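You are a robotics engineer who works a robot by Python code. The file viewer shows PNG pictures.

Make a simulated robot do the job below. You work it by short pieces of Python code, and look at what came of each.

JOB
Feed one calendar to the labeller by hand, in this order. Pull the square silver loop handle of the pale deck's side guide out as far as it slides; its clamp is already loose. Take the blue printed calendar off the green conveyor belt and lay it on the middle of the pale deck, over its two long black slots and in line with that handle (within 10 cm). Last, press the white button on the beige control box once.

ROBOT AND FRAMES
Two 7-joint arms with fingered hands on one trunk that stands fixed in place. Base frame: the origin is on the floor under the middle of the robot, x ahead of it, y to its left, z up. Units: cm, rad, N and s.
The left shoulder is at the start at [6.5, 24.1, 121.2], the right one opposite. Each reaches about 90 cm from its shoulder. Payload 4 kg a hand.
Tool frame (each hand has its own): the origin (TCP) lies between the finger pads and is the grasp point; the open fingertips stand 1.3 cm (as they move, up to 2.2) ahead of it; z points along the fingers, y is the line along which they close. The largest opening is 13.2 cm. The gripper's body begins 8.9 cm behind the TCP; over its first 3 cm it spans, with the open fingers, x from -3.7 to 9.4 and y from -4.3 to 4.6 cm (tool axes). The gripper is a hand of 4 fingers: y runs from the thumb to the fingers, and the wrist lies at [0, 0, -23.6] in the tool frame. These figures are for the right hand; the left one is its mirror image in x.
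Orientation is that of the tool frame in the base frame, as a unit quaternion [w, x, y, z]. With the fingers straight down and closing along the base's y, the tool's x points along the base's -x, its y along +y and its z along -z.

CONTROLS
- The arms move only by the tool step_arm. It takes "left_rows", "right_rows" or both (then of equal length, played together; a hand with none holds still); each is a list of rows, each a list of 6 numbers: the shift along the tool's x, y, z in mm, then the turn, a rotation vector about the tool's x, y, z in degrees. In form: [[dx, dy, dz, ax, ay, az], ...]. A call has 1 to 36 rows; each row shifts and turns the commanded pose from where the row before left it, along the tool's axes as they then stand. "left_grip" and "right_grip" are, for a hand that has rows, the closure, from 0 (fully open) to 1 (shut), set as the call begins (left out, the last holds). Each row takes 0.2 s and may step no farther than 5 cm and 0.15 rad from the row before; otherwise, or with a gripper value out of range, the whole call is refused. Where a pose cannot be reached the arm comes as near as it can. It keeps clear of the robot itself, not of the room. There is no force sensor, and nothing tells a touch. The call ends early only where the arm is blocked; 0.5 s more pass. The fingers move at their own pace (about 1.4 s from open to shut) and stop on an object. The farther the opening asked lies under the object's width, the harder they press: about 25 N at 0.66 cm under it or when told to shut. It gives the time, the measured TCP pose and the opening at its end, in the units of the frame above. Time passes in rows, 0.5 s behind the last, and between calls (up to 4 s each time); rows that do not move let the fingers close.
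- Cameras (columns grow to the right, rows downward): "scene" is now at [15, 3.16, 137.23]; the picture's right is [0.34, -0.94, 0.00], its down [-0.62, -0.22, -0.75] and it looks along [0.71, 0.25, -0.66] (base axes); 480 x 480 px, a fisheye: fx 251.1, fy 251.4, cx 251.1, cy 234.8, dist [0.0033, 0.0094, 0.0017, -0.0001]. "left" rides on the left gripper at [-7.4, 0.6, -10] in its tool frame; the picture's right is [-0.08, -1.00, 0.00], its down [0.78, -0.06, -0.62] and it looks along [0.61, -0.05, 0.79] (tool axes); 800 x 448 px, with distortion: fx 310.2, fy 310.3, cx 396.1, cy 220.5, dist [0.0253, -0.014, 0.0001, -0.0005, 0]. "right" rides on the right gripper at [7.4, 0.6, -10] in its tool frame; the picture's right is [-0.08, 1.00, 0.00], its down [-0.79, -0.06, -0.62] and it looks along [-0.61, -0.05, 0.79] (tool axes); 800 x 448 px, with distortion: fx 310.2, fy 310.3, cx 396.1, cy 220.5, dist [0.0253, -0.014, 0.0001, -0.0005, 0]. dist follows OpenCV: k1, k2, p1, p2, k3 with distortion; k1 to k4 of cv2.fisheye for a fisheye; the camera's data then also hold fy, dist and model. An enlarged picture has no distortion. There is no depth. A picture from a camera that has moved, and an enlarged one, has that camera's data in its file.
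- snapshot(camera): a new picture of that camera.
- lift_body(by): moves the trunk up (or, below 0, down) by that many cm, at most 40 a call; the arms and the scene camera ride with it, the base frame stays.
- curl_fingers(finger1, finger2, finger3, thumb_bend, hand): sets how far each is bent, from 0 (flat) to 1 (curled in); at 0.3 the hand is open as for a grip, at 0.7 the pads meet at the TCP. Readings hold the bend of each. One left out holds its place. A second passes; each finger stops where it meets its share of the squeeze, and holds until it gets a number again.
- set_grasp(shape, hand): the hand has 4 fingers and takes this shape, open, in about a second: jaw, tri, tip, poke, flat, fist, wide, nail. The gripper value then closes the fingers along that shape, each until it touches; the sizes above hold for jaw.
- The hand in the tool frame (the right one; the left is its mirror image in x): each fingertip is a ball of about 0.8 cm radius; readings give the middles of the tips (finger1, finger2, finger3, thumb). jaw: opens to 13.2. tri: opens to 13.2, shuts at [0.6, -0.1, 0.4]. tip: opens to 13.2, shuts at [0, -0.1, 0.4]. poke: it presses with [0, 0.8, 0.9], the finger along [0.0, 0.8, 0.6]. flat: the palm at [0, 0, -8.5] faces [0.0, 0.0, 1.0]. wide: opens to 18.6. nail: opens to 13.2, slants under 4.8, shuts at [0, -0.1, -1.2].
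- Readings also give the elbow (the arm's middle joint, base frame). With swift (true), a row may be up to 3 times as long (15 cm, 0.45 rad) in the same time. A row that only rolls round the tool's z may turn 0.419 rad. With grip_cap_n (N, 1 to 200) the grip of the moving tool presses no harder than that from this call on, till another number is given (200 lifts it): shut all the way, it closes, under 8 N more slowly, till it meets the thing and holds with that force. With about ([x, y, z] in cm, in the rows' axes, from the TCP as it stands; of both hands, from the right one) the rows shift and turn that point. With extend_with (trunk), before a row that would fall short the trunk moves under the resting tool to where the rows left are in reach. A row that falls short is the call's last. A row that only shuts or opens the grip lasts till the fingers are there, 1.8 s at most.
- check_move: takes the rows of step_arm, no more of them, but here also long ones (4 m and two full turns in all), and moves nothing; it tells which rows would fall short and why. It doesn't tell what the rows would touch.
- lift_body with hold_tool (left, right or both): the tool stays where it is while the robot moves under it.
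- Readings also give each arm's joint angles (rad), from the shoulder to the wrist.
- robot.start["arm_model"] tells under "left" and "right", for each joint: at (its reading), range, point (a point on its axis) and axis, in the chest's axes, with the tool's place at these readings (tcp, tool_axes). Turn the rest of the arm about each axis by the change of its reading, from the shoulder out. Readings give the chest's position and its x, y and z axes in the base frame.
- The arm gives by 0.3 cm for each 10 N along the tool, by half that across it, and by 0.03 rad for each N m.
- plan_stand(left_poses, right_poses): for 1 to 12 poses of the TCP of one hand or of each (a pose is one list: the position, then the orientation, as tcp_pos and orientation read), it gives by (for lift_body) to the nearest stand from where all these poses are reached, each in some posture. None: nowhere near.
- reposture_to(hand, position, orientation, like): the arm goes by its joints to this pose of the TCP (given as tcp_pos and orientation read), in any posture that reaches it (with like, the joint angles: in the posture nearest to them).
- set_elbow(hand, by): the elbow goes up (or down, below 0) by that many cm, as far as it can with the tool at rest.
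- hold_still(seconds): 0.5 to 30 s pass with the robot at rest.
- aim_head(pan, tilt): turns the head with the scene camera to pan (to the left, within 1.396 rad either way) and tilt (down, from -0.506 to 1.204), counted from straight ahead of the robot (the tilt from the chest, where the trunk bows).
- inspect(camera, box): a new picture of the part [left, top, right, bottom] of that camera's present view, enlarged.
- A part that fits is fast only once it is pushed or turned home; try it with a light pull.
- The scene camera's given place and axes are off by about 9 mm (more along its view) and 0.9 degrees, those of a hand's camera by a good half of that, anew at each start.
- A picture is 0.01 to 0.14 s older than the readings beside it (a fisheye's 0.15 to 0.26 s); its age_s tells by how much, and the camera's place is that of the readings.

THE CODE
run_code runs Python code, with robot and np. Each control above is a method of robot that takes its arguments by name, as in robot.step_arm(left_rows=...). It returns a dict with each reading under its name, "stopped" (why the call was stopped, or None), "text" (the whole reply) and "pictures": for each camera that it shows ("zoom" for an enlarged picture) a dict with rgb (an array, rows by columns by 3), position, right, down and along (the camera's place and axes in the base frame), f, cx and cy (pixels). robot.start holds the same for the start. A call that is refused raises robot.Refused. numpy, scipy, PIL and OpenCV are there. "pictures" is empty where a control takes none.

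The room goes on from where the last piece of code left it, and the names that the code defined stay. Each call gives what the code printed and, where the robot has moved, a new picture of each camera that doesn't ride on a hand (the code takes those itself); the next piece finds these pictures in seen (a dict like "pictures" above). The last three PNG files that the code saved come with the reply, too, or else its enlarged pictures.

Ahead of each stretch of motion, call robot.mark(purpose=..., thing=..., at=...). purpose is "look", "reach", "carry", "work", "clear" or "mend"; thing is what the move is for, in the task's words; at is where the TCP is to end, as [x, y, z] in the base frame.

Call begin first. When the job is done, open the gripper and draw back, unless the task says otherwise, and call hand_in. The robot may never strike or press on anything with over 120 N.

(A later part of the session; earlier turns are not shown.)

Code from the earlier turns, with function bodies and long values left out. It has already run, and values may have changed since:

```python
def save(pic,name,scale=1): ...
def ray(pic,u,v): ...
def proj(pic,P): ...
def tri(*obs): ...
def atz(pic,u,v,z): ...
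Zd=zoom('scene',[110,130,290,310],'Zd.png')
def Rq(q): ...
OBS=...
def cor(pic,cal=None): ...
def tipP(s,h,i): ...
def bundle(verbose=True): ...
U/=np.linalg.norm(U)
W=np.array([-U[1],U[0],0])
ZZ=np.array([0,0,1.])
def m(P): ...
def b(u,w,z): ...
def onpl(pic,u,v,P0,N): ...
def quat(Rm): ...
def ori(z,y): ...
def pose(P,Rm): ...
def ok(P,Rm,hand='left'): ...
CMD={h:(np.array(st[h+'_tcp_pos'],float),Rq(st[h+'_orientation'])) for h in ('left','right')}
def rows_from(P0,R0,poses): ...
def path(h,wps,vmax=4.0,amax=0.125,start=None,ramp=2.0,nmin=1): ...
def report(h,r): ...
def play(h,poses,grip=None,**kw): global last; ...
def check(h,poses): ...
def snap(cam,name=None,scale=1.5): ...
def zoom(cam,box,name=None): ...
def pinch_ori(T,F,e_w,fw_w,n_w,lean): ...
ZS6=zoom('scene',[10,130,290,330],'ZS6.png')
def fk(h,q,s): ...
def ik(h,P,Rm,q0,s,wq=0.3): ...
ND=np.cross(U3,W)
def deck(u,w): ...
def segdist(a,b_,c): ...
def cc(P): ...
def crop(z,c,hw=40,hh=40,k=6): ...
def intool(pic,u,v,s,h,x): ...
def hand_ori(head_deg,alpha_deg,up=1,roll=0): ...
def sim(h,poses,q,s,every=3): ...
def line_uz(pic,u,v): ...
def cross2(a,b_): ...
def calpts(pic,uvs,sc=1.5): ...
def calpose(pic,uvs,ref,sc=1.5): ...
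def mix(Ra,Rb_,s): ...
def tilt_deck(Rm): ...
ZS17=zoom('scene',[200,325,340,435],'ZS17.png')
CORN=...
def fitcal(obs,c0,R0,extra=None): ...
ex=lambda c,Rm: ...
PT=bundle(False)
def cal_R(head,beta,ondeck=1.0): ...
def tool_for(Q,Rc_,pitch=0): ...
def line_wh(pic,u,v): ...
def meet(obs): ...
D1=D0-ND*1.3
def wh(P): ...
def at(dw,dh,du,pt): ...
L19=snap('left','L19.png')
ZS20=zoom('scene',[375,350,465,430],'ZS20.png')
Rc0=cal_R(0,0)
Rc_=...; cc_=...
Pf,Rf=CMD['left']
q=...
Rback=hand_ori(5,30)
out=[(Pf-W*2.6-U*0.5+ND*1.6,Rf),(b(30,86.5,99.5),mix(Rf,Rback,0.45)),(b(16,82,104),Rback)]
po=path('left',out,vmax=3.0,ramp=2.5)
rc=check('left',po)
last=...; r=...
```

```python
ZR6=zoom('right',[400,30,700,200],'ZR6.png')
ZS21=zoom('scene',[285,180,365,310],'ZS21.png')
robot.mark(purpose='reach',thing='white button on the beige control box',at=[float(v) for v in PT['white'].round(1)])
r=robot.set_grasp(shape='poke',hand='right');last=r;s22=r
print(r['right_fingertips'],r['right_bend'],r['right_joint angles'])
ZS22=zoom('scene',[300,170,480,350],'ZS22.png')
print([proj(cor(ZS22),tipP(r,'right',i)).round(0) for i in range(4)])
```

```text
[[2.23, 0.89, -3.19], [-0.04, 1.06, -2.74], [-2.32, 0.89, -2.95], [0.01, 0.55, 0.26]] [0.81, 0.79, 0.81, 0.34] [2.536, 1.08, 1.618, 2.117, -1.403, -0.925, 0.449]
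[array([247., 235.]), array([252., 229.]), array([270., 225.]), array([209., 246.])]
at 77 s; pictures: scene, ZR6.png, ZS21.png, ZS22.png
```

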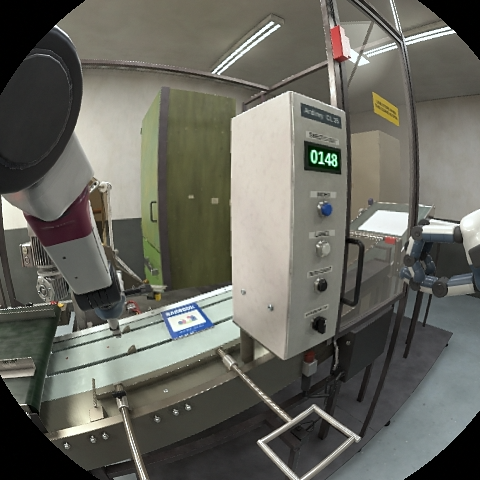

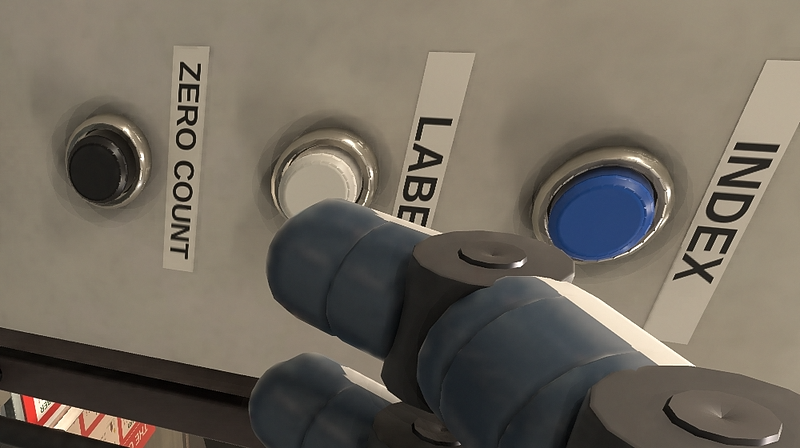

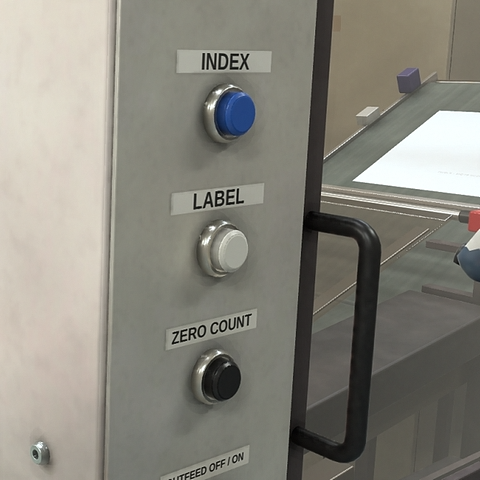

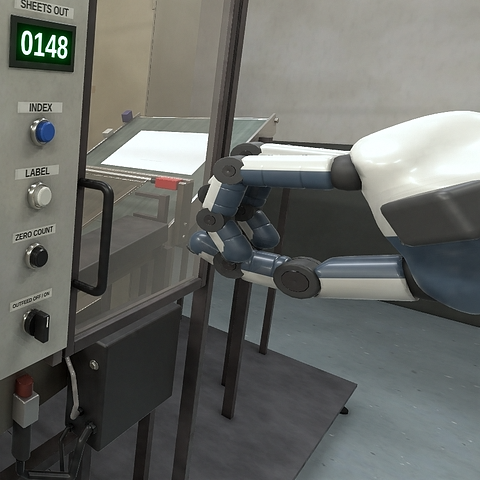

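```python
OBS['white']+= [(ZR6,313,188),(ZS21,234,251)];OBS['blue']+=[(ZR6,597,219),(ZS21,239,115)];OBS['black']+=[(ZR6,95,171),(ZS21,228,381)]
OBS['red2']=[(Zd,189,214),(ZS17,393,316),(ZS6,254,173)]
del OBS['red2']
PT=bundle(False)
for k in ('white','blue','black','boxc'): print(k,m(PT[k]),[ (proj(cor(o[0]),PT[k])-o[1:]).round(1).tolist() for o in OBS[k]])
print('label corners (panel face)',[m(tri((cor(ZR6),*a),(cor(ZS21),*b_))[0]).tolist() for a,b_ in (((475,53),(172,192)),((431,52),(171,214)),((210,46),(166,329)),((193,271),(256,312)))])
kn=[intool(ZS22,u,v,s22,'right',x) for u,v,x in ((208,219,3.3),(229,170,3.45),(228,266,1.15),(297,279,1.3))];print(kn)
tip=np.array(s22['right_fingertips'][3])
for pitch in (30,15,5,0,-10):
    a=np.radians(pitch);d=np.array([0,np.sin(a),np.cos(a)]);up=np.array([0,np.cos(a),-np.sin(a)])
    print(pitch,[(round(float((tip-k)@d+0.95-rr),1),round(float((k-tip)@up),1)) for k,rr in zip(kn,(1.05,1.4,1.15,1.4))])
```

```text
scene [ 0.06  0.39  0.58 -0.43 -0.52 -0.09] [0.12 0.11 0.07 0.09 0.09 0.06]
left [ 0.35  0.44 -0.63  0.21  0.47 -0.25] [0.07 0.06 0.07 0.06 0.06 0.09]
right [-0.2   0.5   0.19 -0.28  0.33 -0.21] [0.06 0.09 0.11 0.11 0.09 0.09]
cost 39.437188072258195
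white [ 51.78  50.22 119.77] [[-0.2, 4.0], [-0.5, -0.4], [0.4, 1.9], [-1.6, -0.5]]
blue [ 51.83  50.23 126.85] [[0.4, 3.9], [0.2, -0.1], [0.0, -1.0], [1.0, -2.0]]
black [ 51.8   50.21 112.76] [[-0.0, 2.7], [-1.0, 2.3], [-0.5, -0.3], [-1.4, -1.2]]
boxc [44.4  51.25 98.81] [[0.7, -0.1], [0.4, 0.1], [-0.4, 0.3]]
label corners (panel face) [[48.3, 51.23, 123.01], [48.29, 51.22, 121.93], [48.26, 51.26, 115.94], [55.25, 51.33, 115.82]]
[array([ 3.3 ,  2.48, -1.95]), array([ 3.45,  4.95, -4.38]), array([ 1.15, -0.83, -0.8 ]), array([ 1.3 , -2.23, -4.08])]
30 [(0.8, 2.8), (1.4, 6.1), (1.4, -0.7), (4.7, -0.2)]
15 [(1.5, 2.4), (2.9, 5.5), (1.2, -1.1), (4.5, -1.6)]
5 [(1.9, 2.1), (3.8, 4.8), (1.0, -1.3), (4.1, -2.4)]
0 [(2.1, 1.9), (4.2, 4.4), (0.9, -1.4), (3.9, -2.8)]
-10 [(2.4, 1.5), (4.9, 3.5), (0.6, -1.5), (3.3, -3.5)]
at 77 s; pictures: none, as the robot has not moved
```

```python
Pw,e=tri((cor(ZR6),313,188),(cor(ZS21),234,251));print(m(Pw),e)
BTN=(PT['white']+Pw)/2
CMD['right']=(np.array(last['right_tcp_pos'],float),Rq(last['right_orientation']))
RP=hand_ori(0,12)
def press_pose(depth): return (BTN+W*(depth-0.95)-RP@tip,RP)
pp_=path('right',[(press_pose(-6)[0]-U*0.2,mix(CMD['right'][1],RP,0.9)),press_pose(-2.0)],vmax=2.6,ramp=2)
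rc=check('right',pp_+[press_pose(0.9)])
if 'every row' in rc['text']:
    robot.mark(purpose='reach',thing='white button on the beige control box',at=[float(v) for v in press_pose(0)[0].round(1)])
    r=play('right',pp_);s23=r
    print(m(tipP(r,'right',3)),m(BTN),r['right_joint angles'],m(r['right_elbow']))
    R7=snap('right','R7.png')
    ZS23=zoom('scene',[300,215,360,275],'ZS23.png')
    print(proj(cor(R7),BTN)*1.5,proj(cor(R7),tipP(r,'right',3))*1.5,proj(cor(ZS23),BTN),proj(cor(ZS23),tipP(r,'right',3)))
```

```text
[ 51.66  50.02 119.79] [0.0, 0.0]
every row is in reach
right fingertips at the last pose, as now bent (base frame): [[68.0, -2.9, 120.9], [69.8, -4.3, 121.1], [71.3, -6.1, 120.9], [71.9, -2.3, 119.8]]
right t 79.0 stopped None m [ 51.65  46.84 119.49] err(m) [-0.08  0.04  0.19] rot err(tool,deg) [-0.08  0.28 -0.41] open 0.0 bend [0.8, 0.8, 0.81, 0.34]
[ 51.62  47.11 119.46] [ 51.72  50.12 119.78] [2.318, 0.836, 1.578, 1.937, -1.974, -0.527, 0.759] [ 60.12  -6.16 117.68]
[626.4940913  244.68713194] [597.5146162  294.53495584] [203.72603225 266.63506476] [304.04419457 304.56515489]
at 79 s; pictures: scene, R7.png, ZS23.png
```

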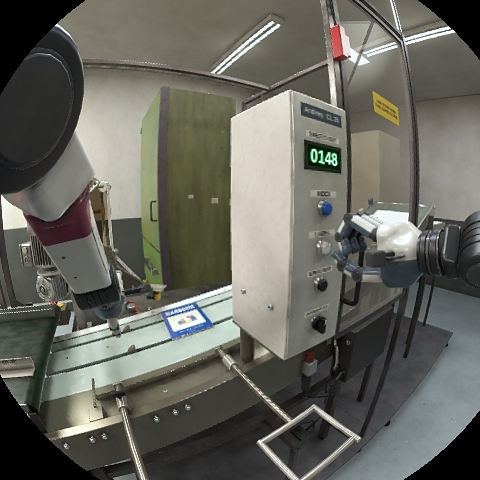

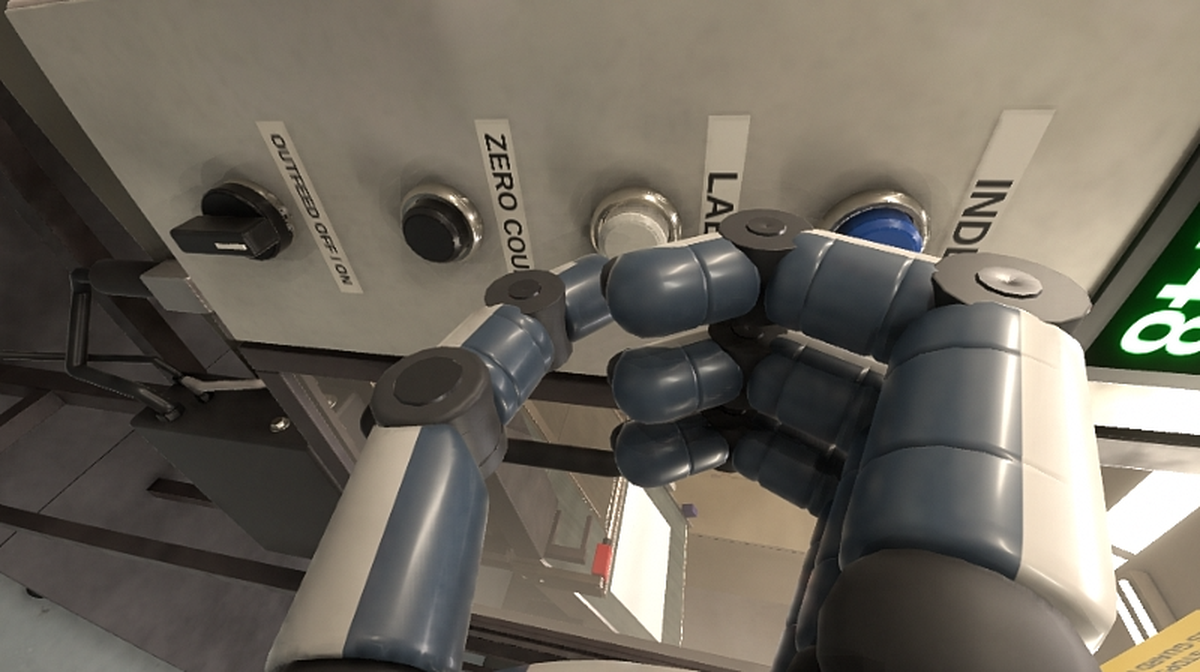

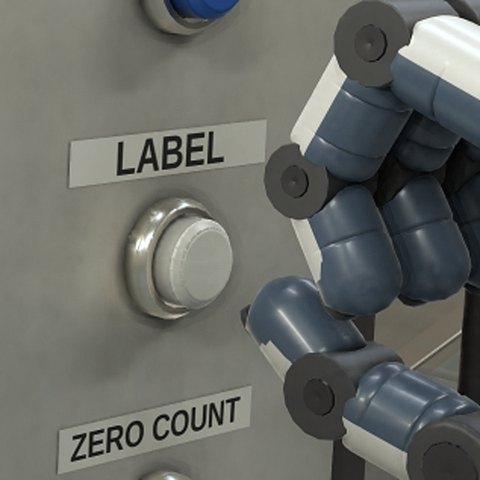

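```python
def pz(d,up): return (press_pose(d)[0]+ZZ*up+U*0.08,RP)
robot.mark(purpose='work',thing='white button on the beige control box',at=[float(v) for v in pz(0.7,0.45)[0].round(1)])
r=play('right',[pz(-1.6,0.25),pz(-0.9,0.45),pz(-0.25,0.45),pz(0.3,0.45),pz(0.7,0.45)]);s24=r
print(m(tipP(r,'right',3)),r['right_fingertips'])
ZS24=zoom('scene',[300,215,360,275],'ZS24.png')
ZR8=zoom('right',[340,100,520,240],'ZR8.png')
S6=snap('scene','S6.png',2)
```

```text
right t 80.3 stopped None m [ 51.82  48.84 119.9 ] err(m) [ 0.02 -0.66  0.15] rot err(tool,deg) [-0.02  0.29 -0.26] open 0.0 bend [0.8, 0.8, 0.81, 0.35]
[ 51.79  49.11 119.87] [[2.25, 1.1, -3.3], [0.02, 1.09, -3.26], [-2.32, 1.07, -3.29], [0.03, 0.03, 0.27]]
at 81 s; pictures: scene, ZS24.png, ZR8.png, S6.png
```

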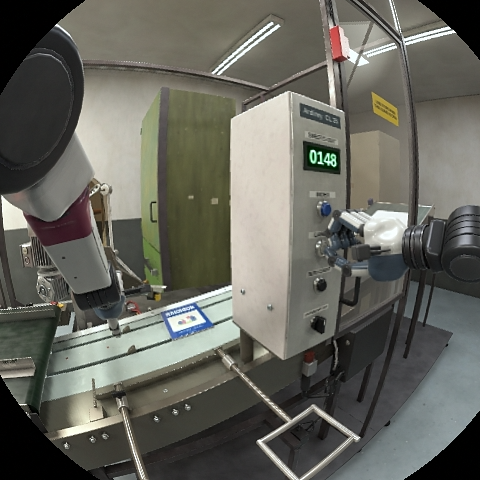

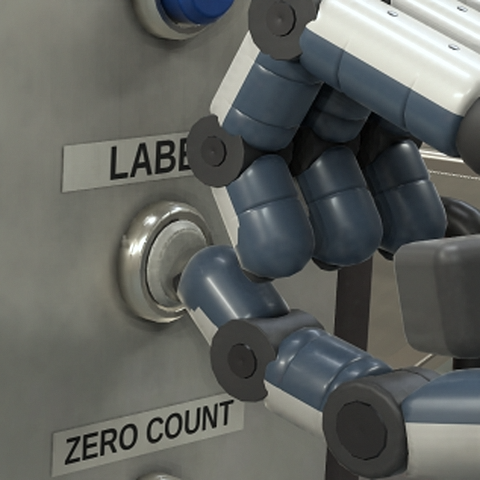

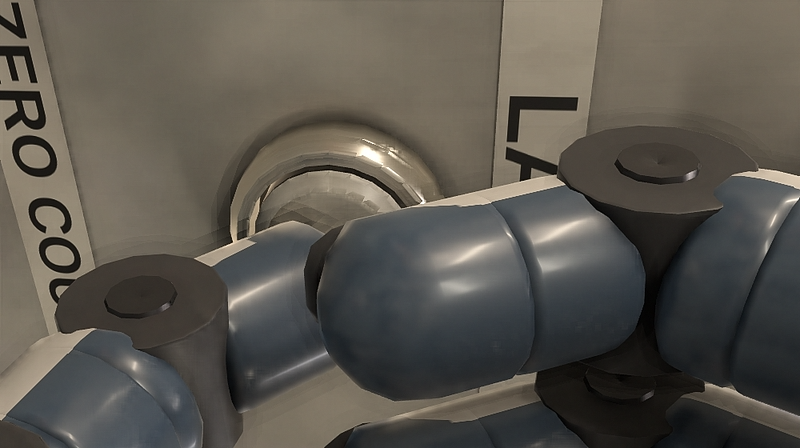

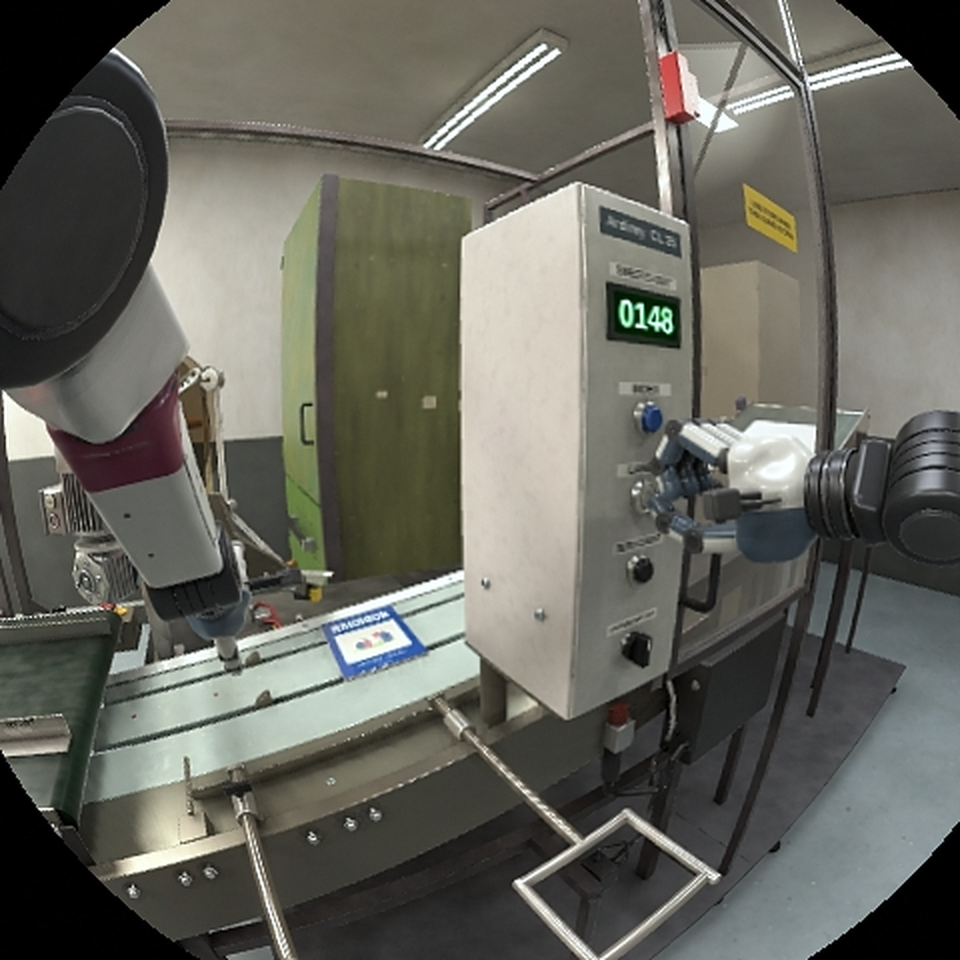

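```python
end=pz(-15,0.45)
robot.mark(purpose='clear',thing='white button on the beige control box',at=[float(v) for v in end[0].round(1)])
po=path('right',[end],vmax=3.0,ramp=2)
rc=check('right',po)
r=play('right',po)
r=robot.set_grasp(shape='jaw',hand='right');last=r
print(r['right_opening'],r['left_opening'])
Z1=zoom('scene',[285,120,365,340],'Z1.png')
Z2=zoom('scene',[145,280,245,370],'Z2.png')
Z3=zoom('scene',[200,335,370,480],'Z3.png')
```

```text
every row is in reach
right fingertips at the last pose, as now bent (base frame): [[56.5, -14.1, 121.6], [58.1, -15.8, 121.6], [59.7, -17.4, 121.6], [60.5, -13.5, 119.8]]
right t 83.0 stopped None m [ 51.92  33.78 119.93] err(m) [ 0.11 -0.02  0.18] rot err(tool,deg) [-0.12  0.18 -0.29] open 0.0 bend [0.8, 0.8, 0.81, 0.34]
13.17 13.16
at 84 s; pictures: scene, Z1.png, Z2.png, Z3.png
```

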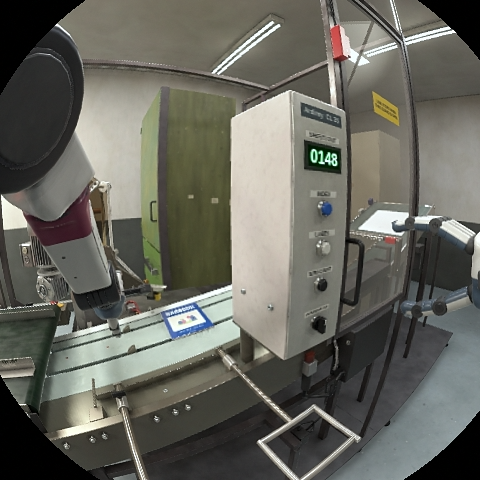

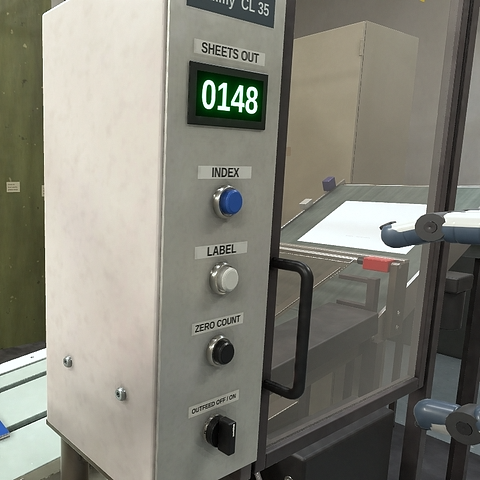

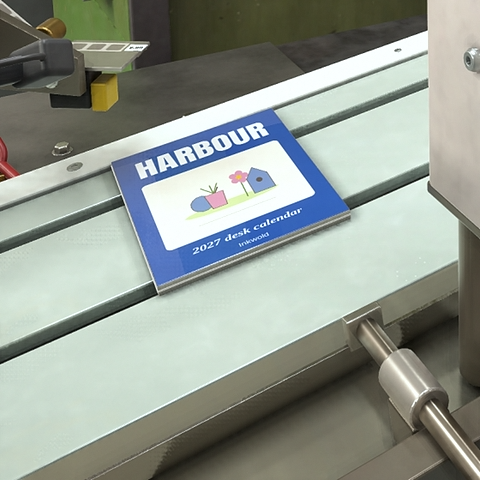

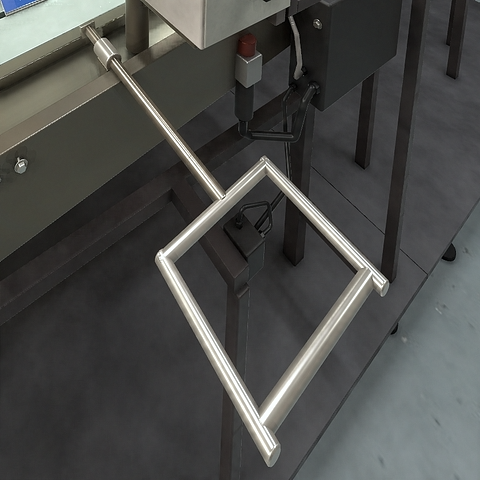

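```python
print('handle end now',m(onpl(Z3,273,456,PT['nl'],ND)),'at start',m(PT['nl']),'rod',m(PT['sleeve']))
cs=[wh(onpl(Z2,u,v,D1+ND*1.0,ND)) for u,v in ((111,162),(273,108),(350,209),(158,286))];print(cs,np.mean(cs,0))
Zr=zoom('scene',[0,280,130,420],'Zr.png')
```

```text
handle end now [34.04 32.49 87.6 ] at start [34.11 36.51 87.61] rod [40.28 66.65 89.83]
[array([ 32.95, 112.91,   1.  ]), array([ 47.94, 112.08,   1.  ]), array([46.92, 91.08,  1.  ]), array([32.08, 91.75,  1.  ])] [ 39.9725 101.955    1.    ]
at 84 s; pictures: Zr.png
```

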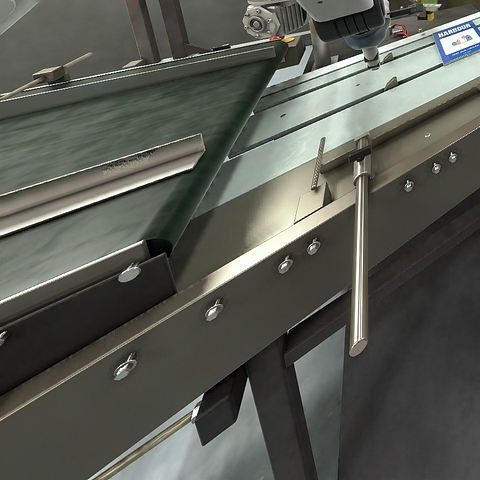

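Request:
hand_in()

```text
Handed in.
```

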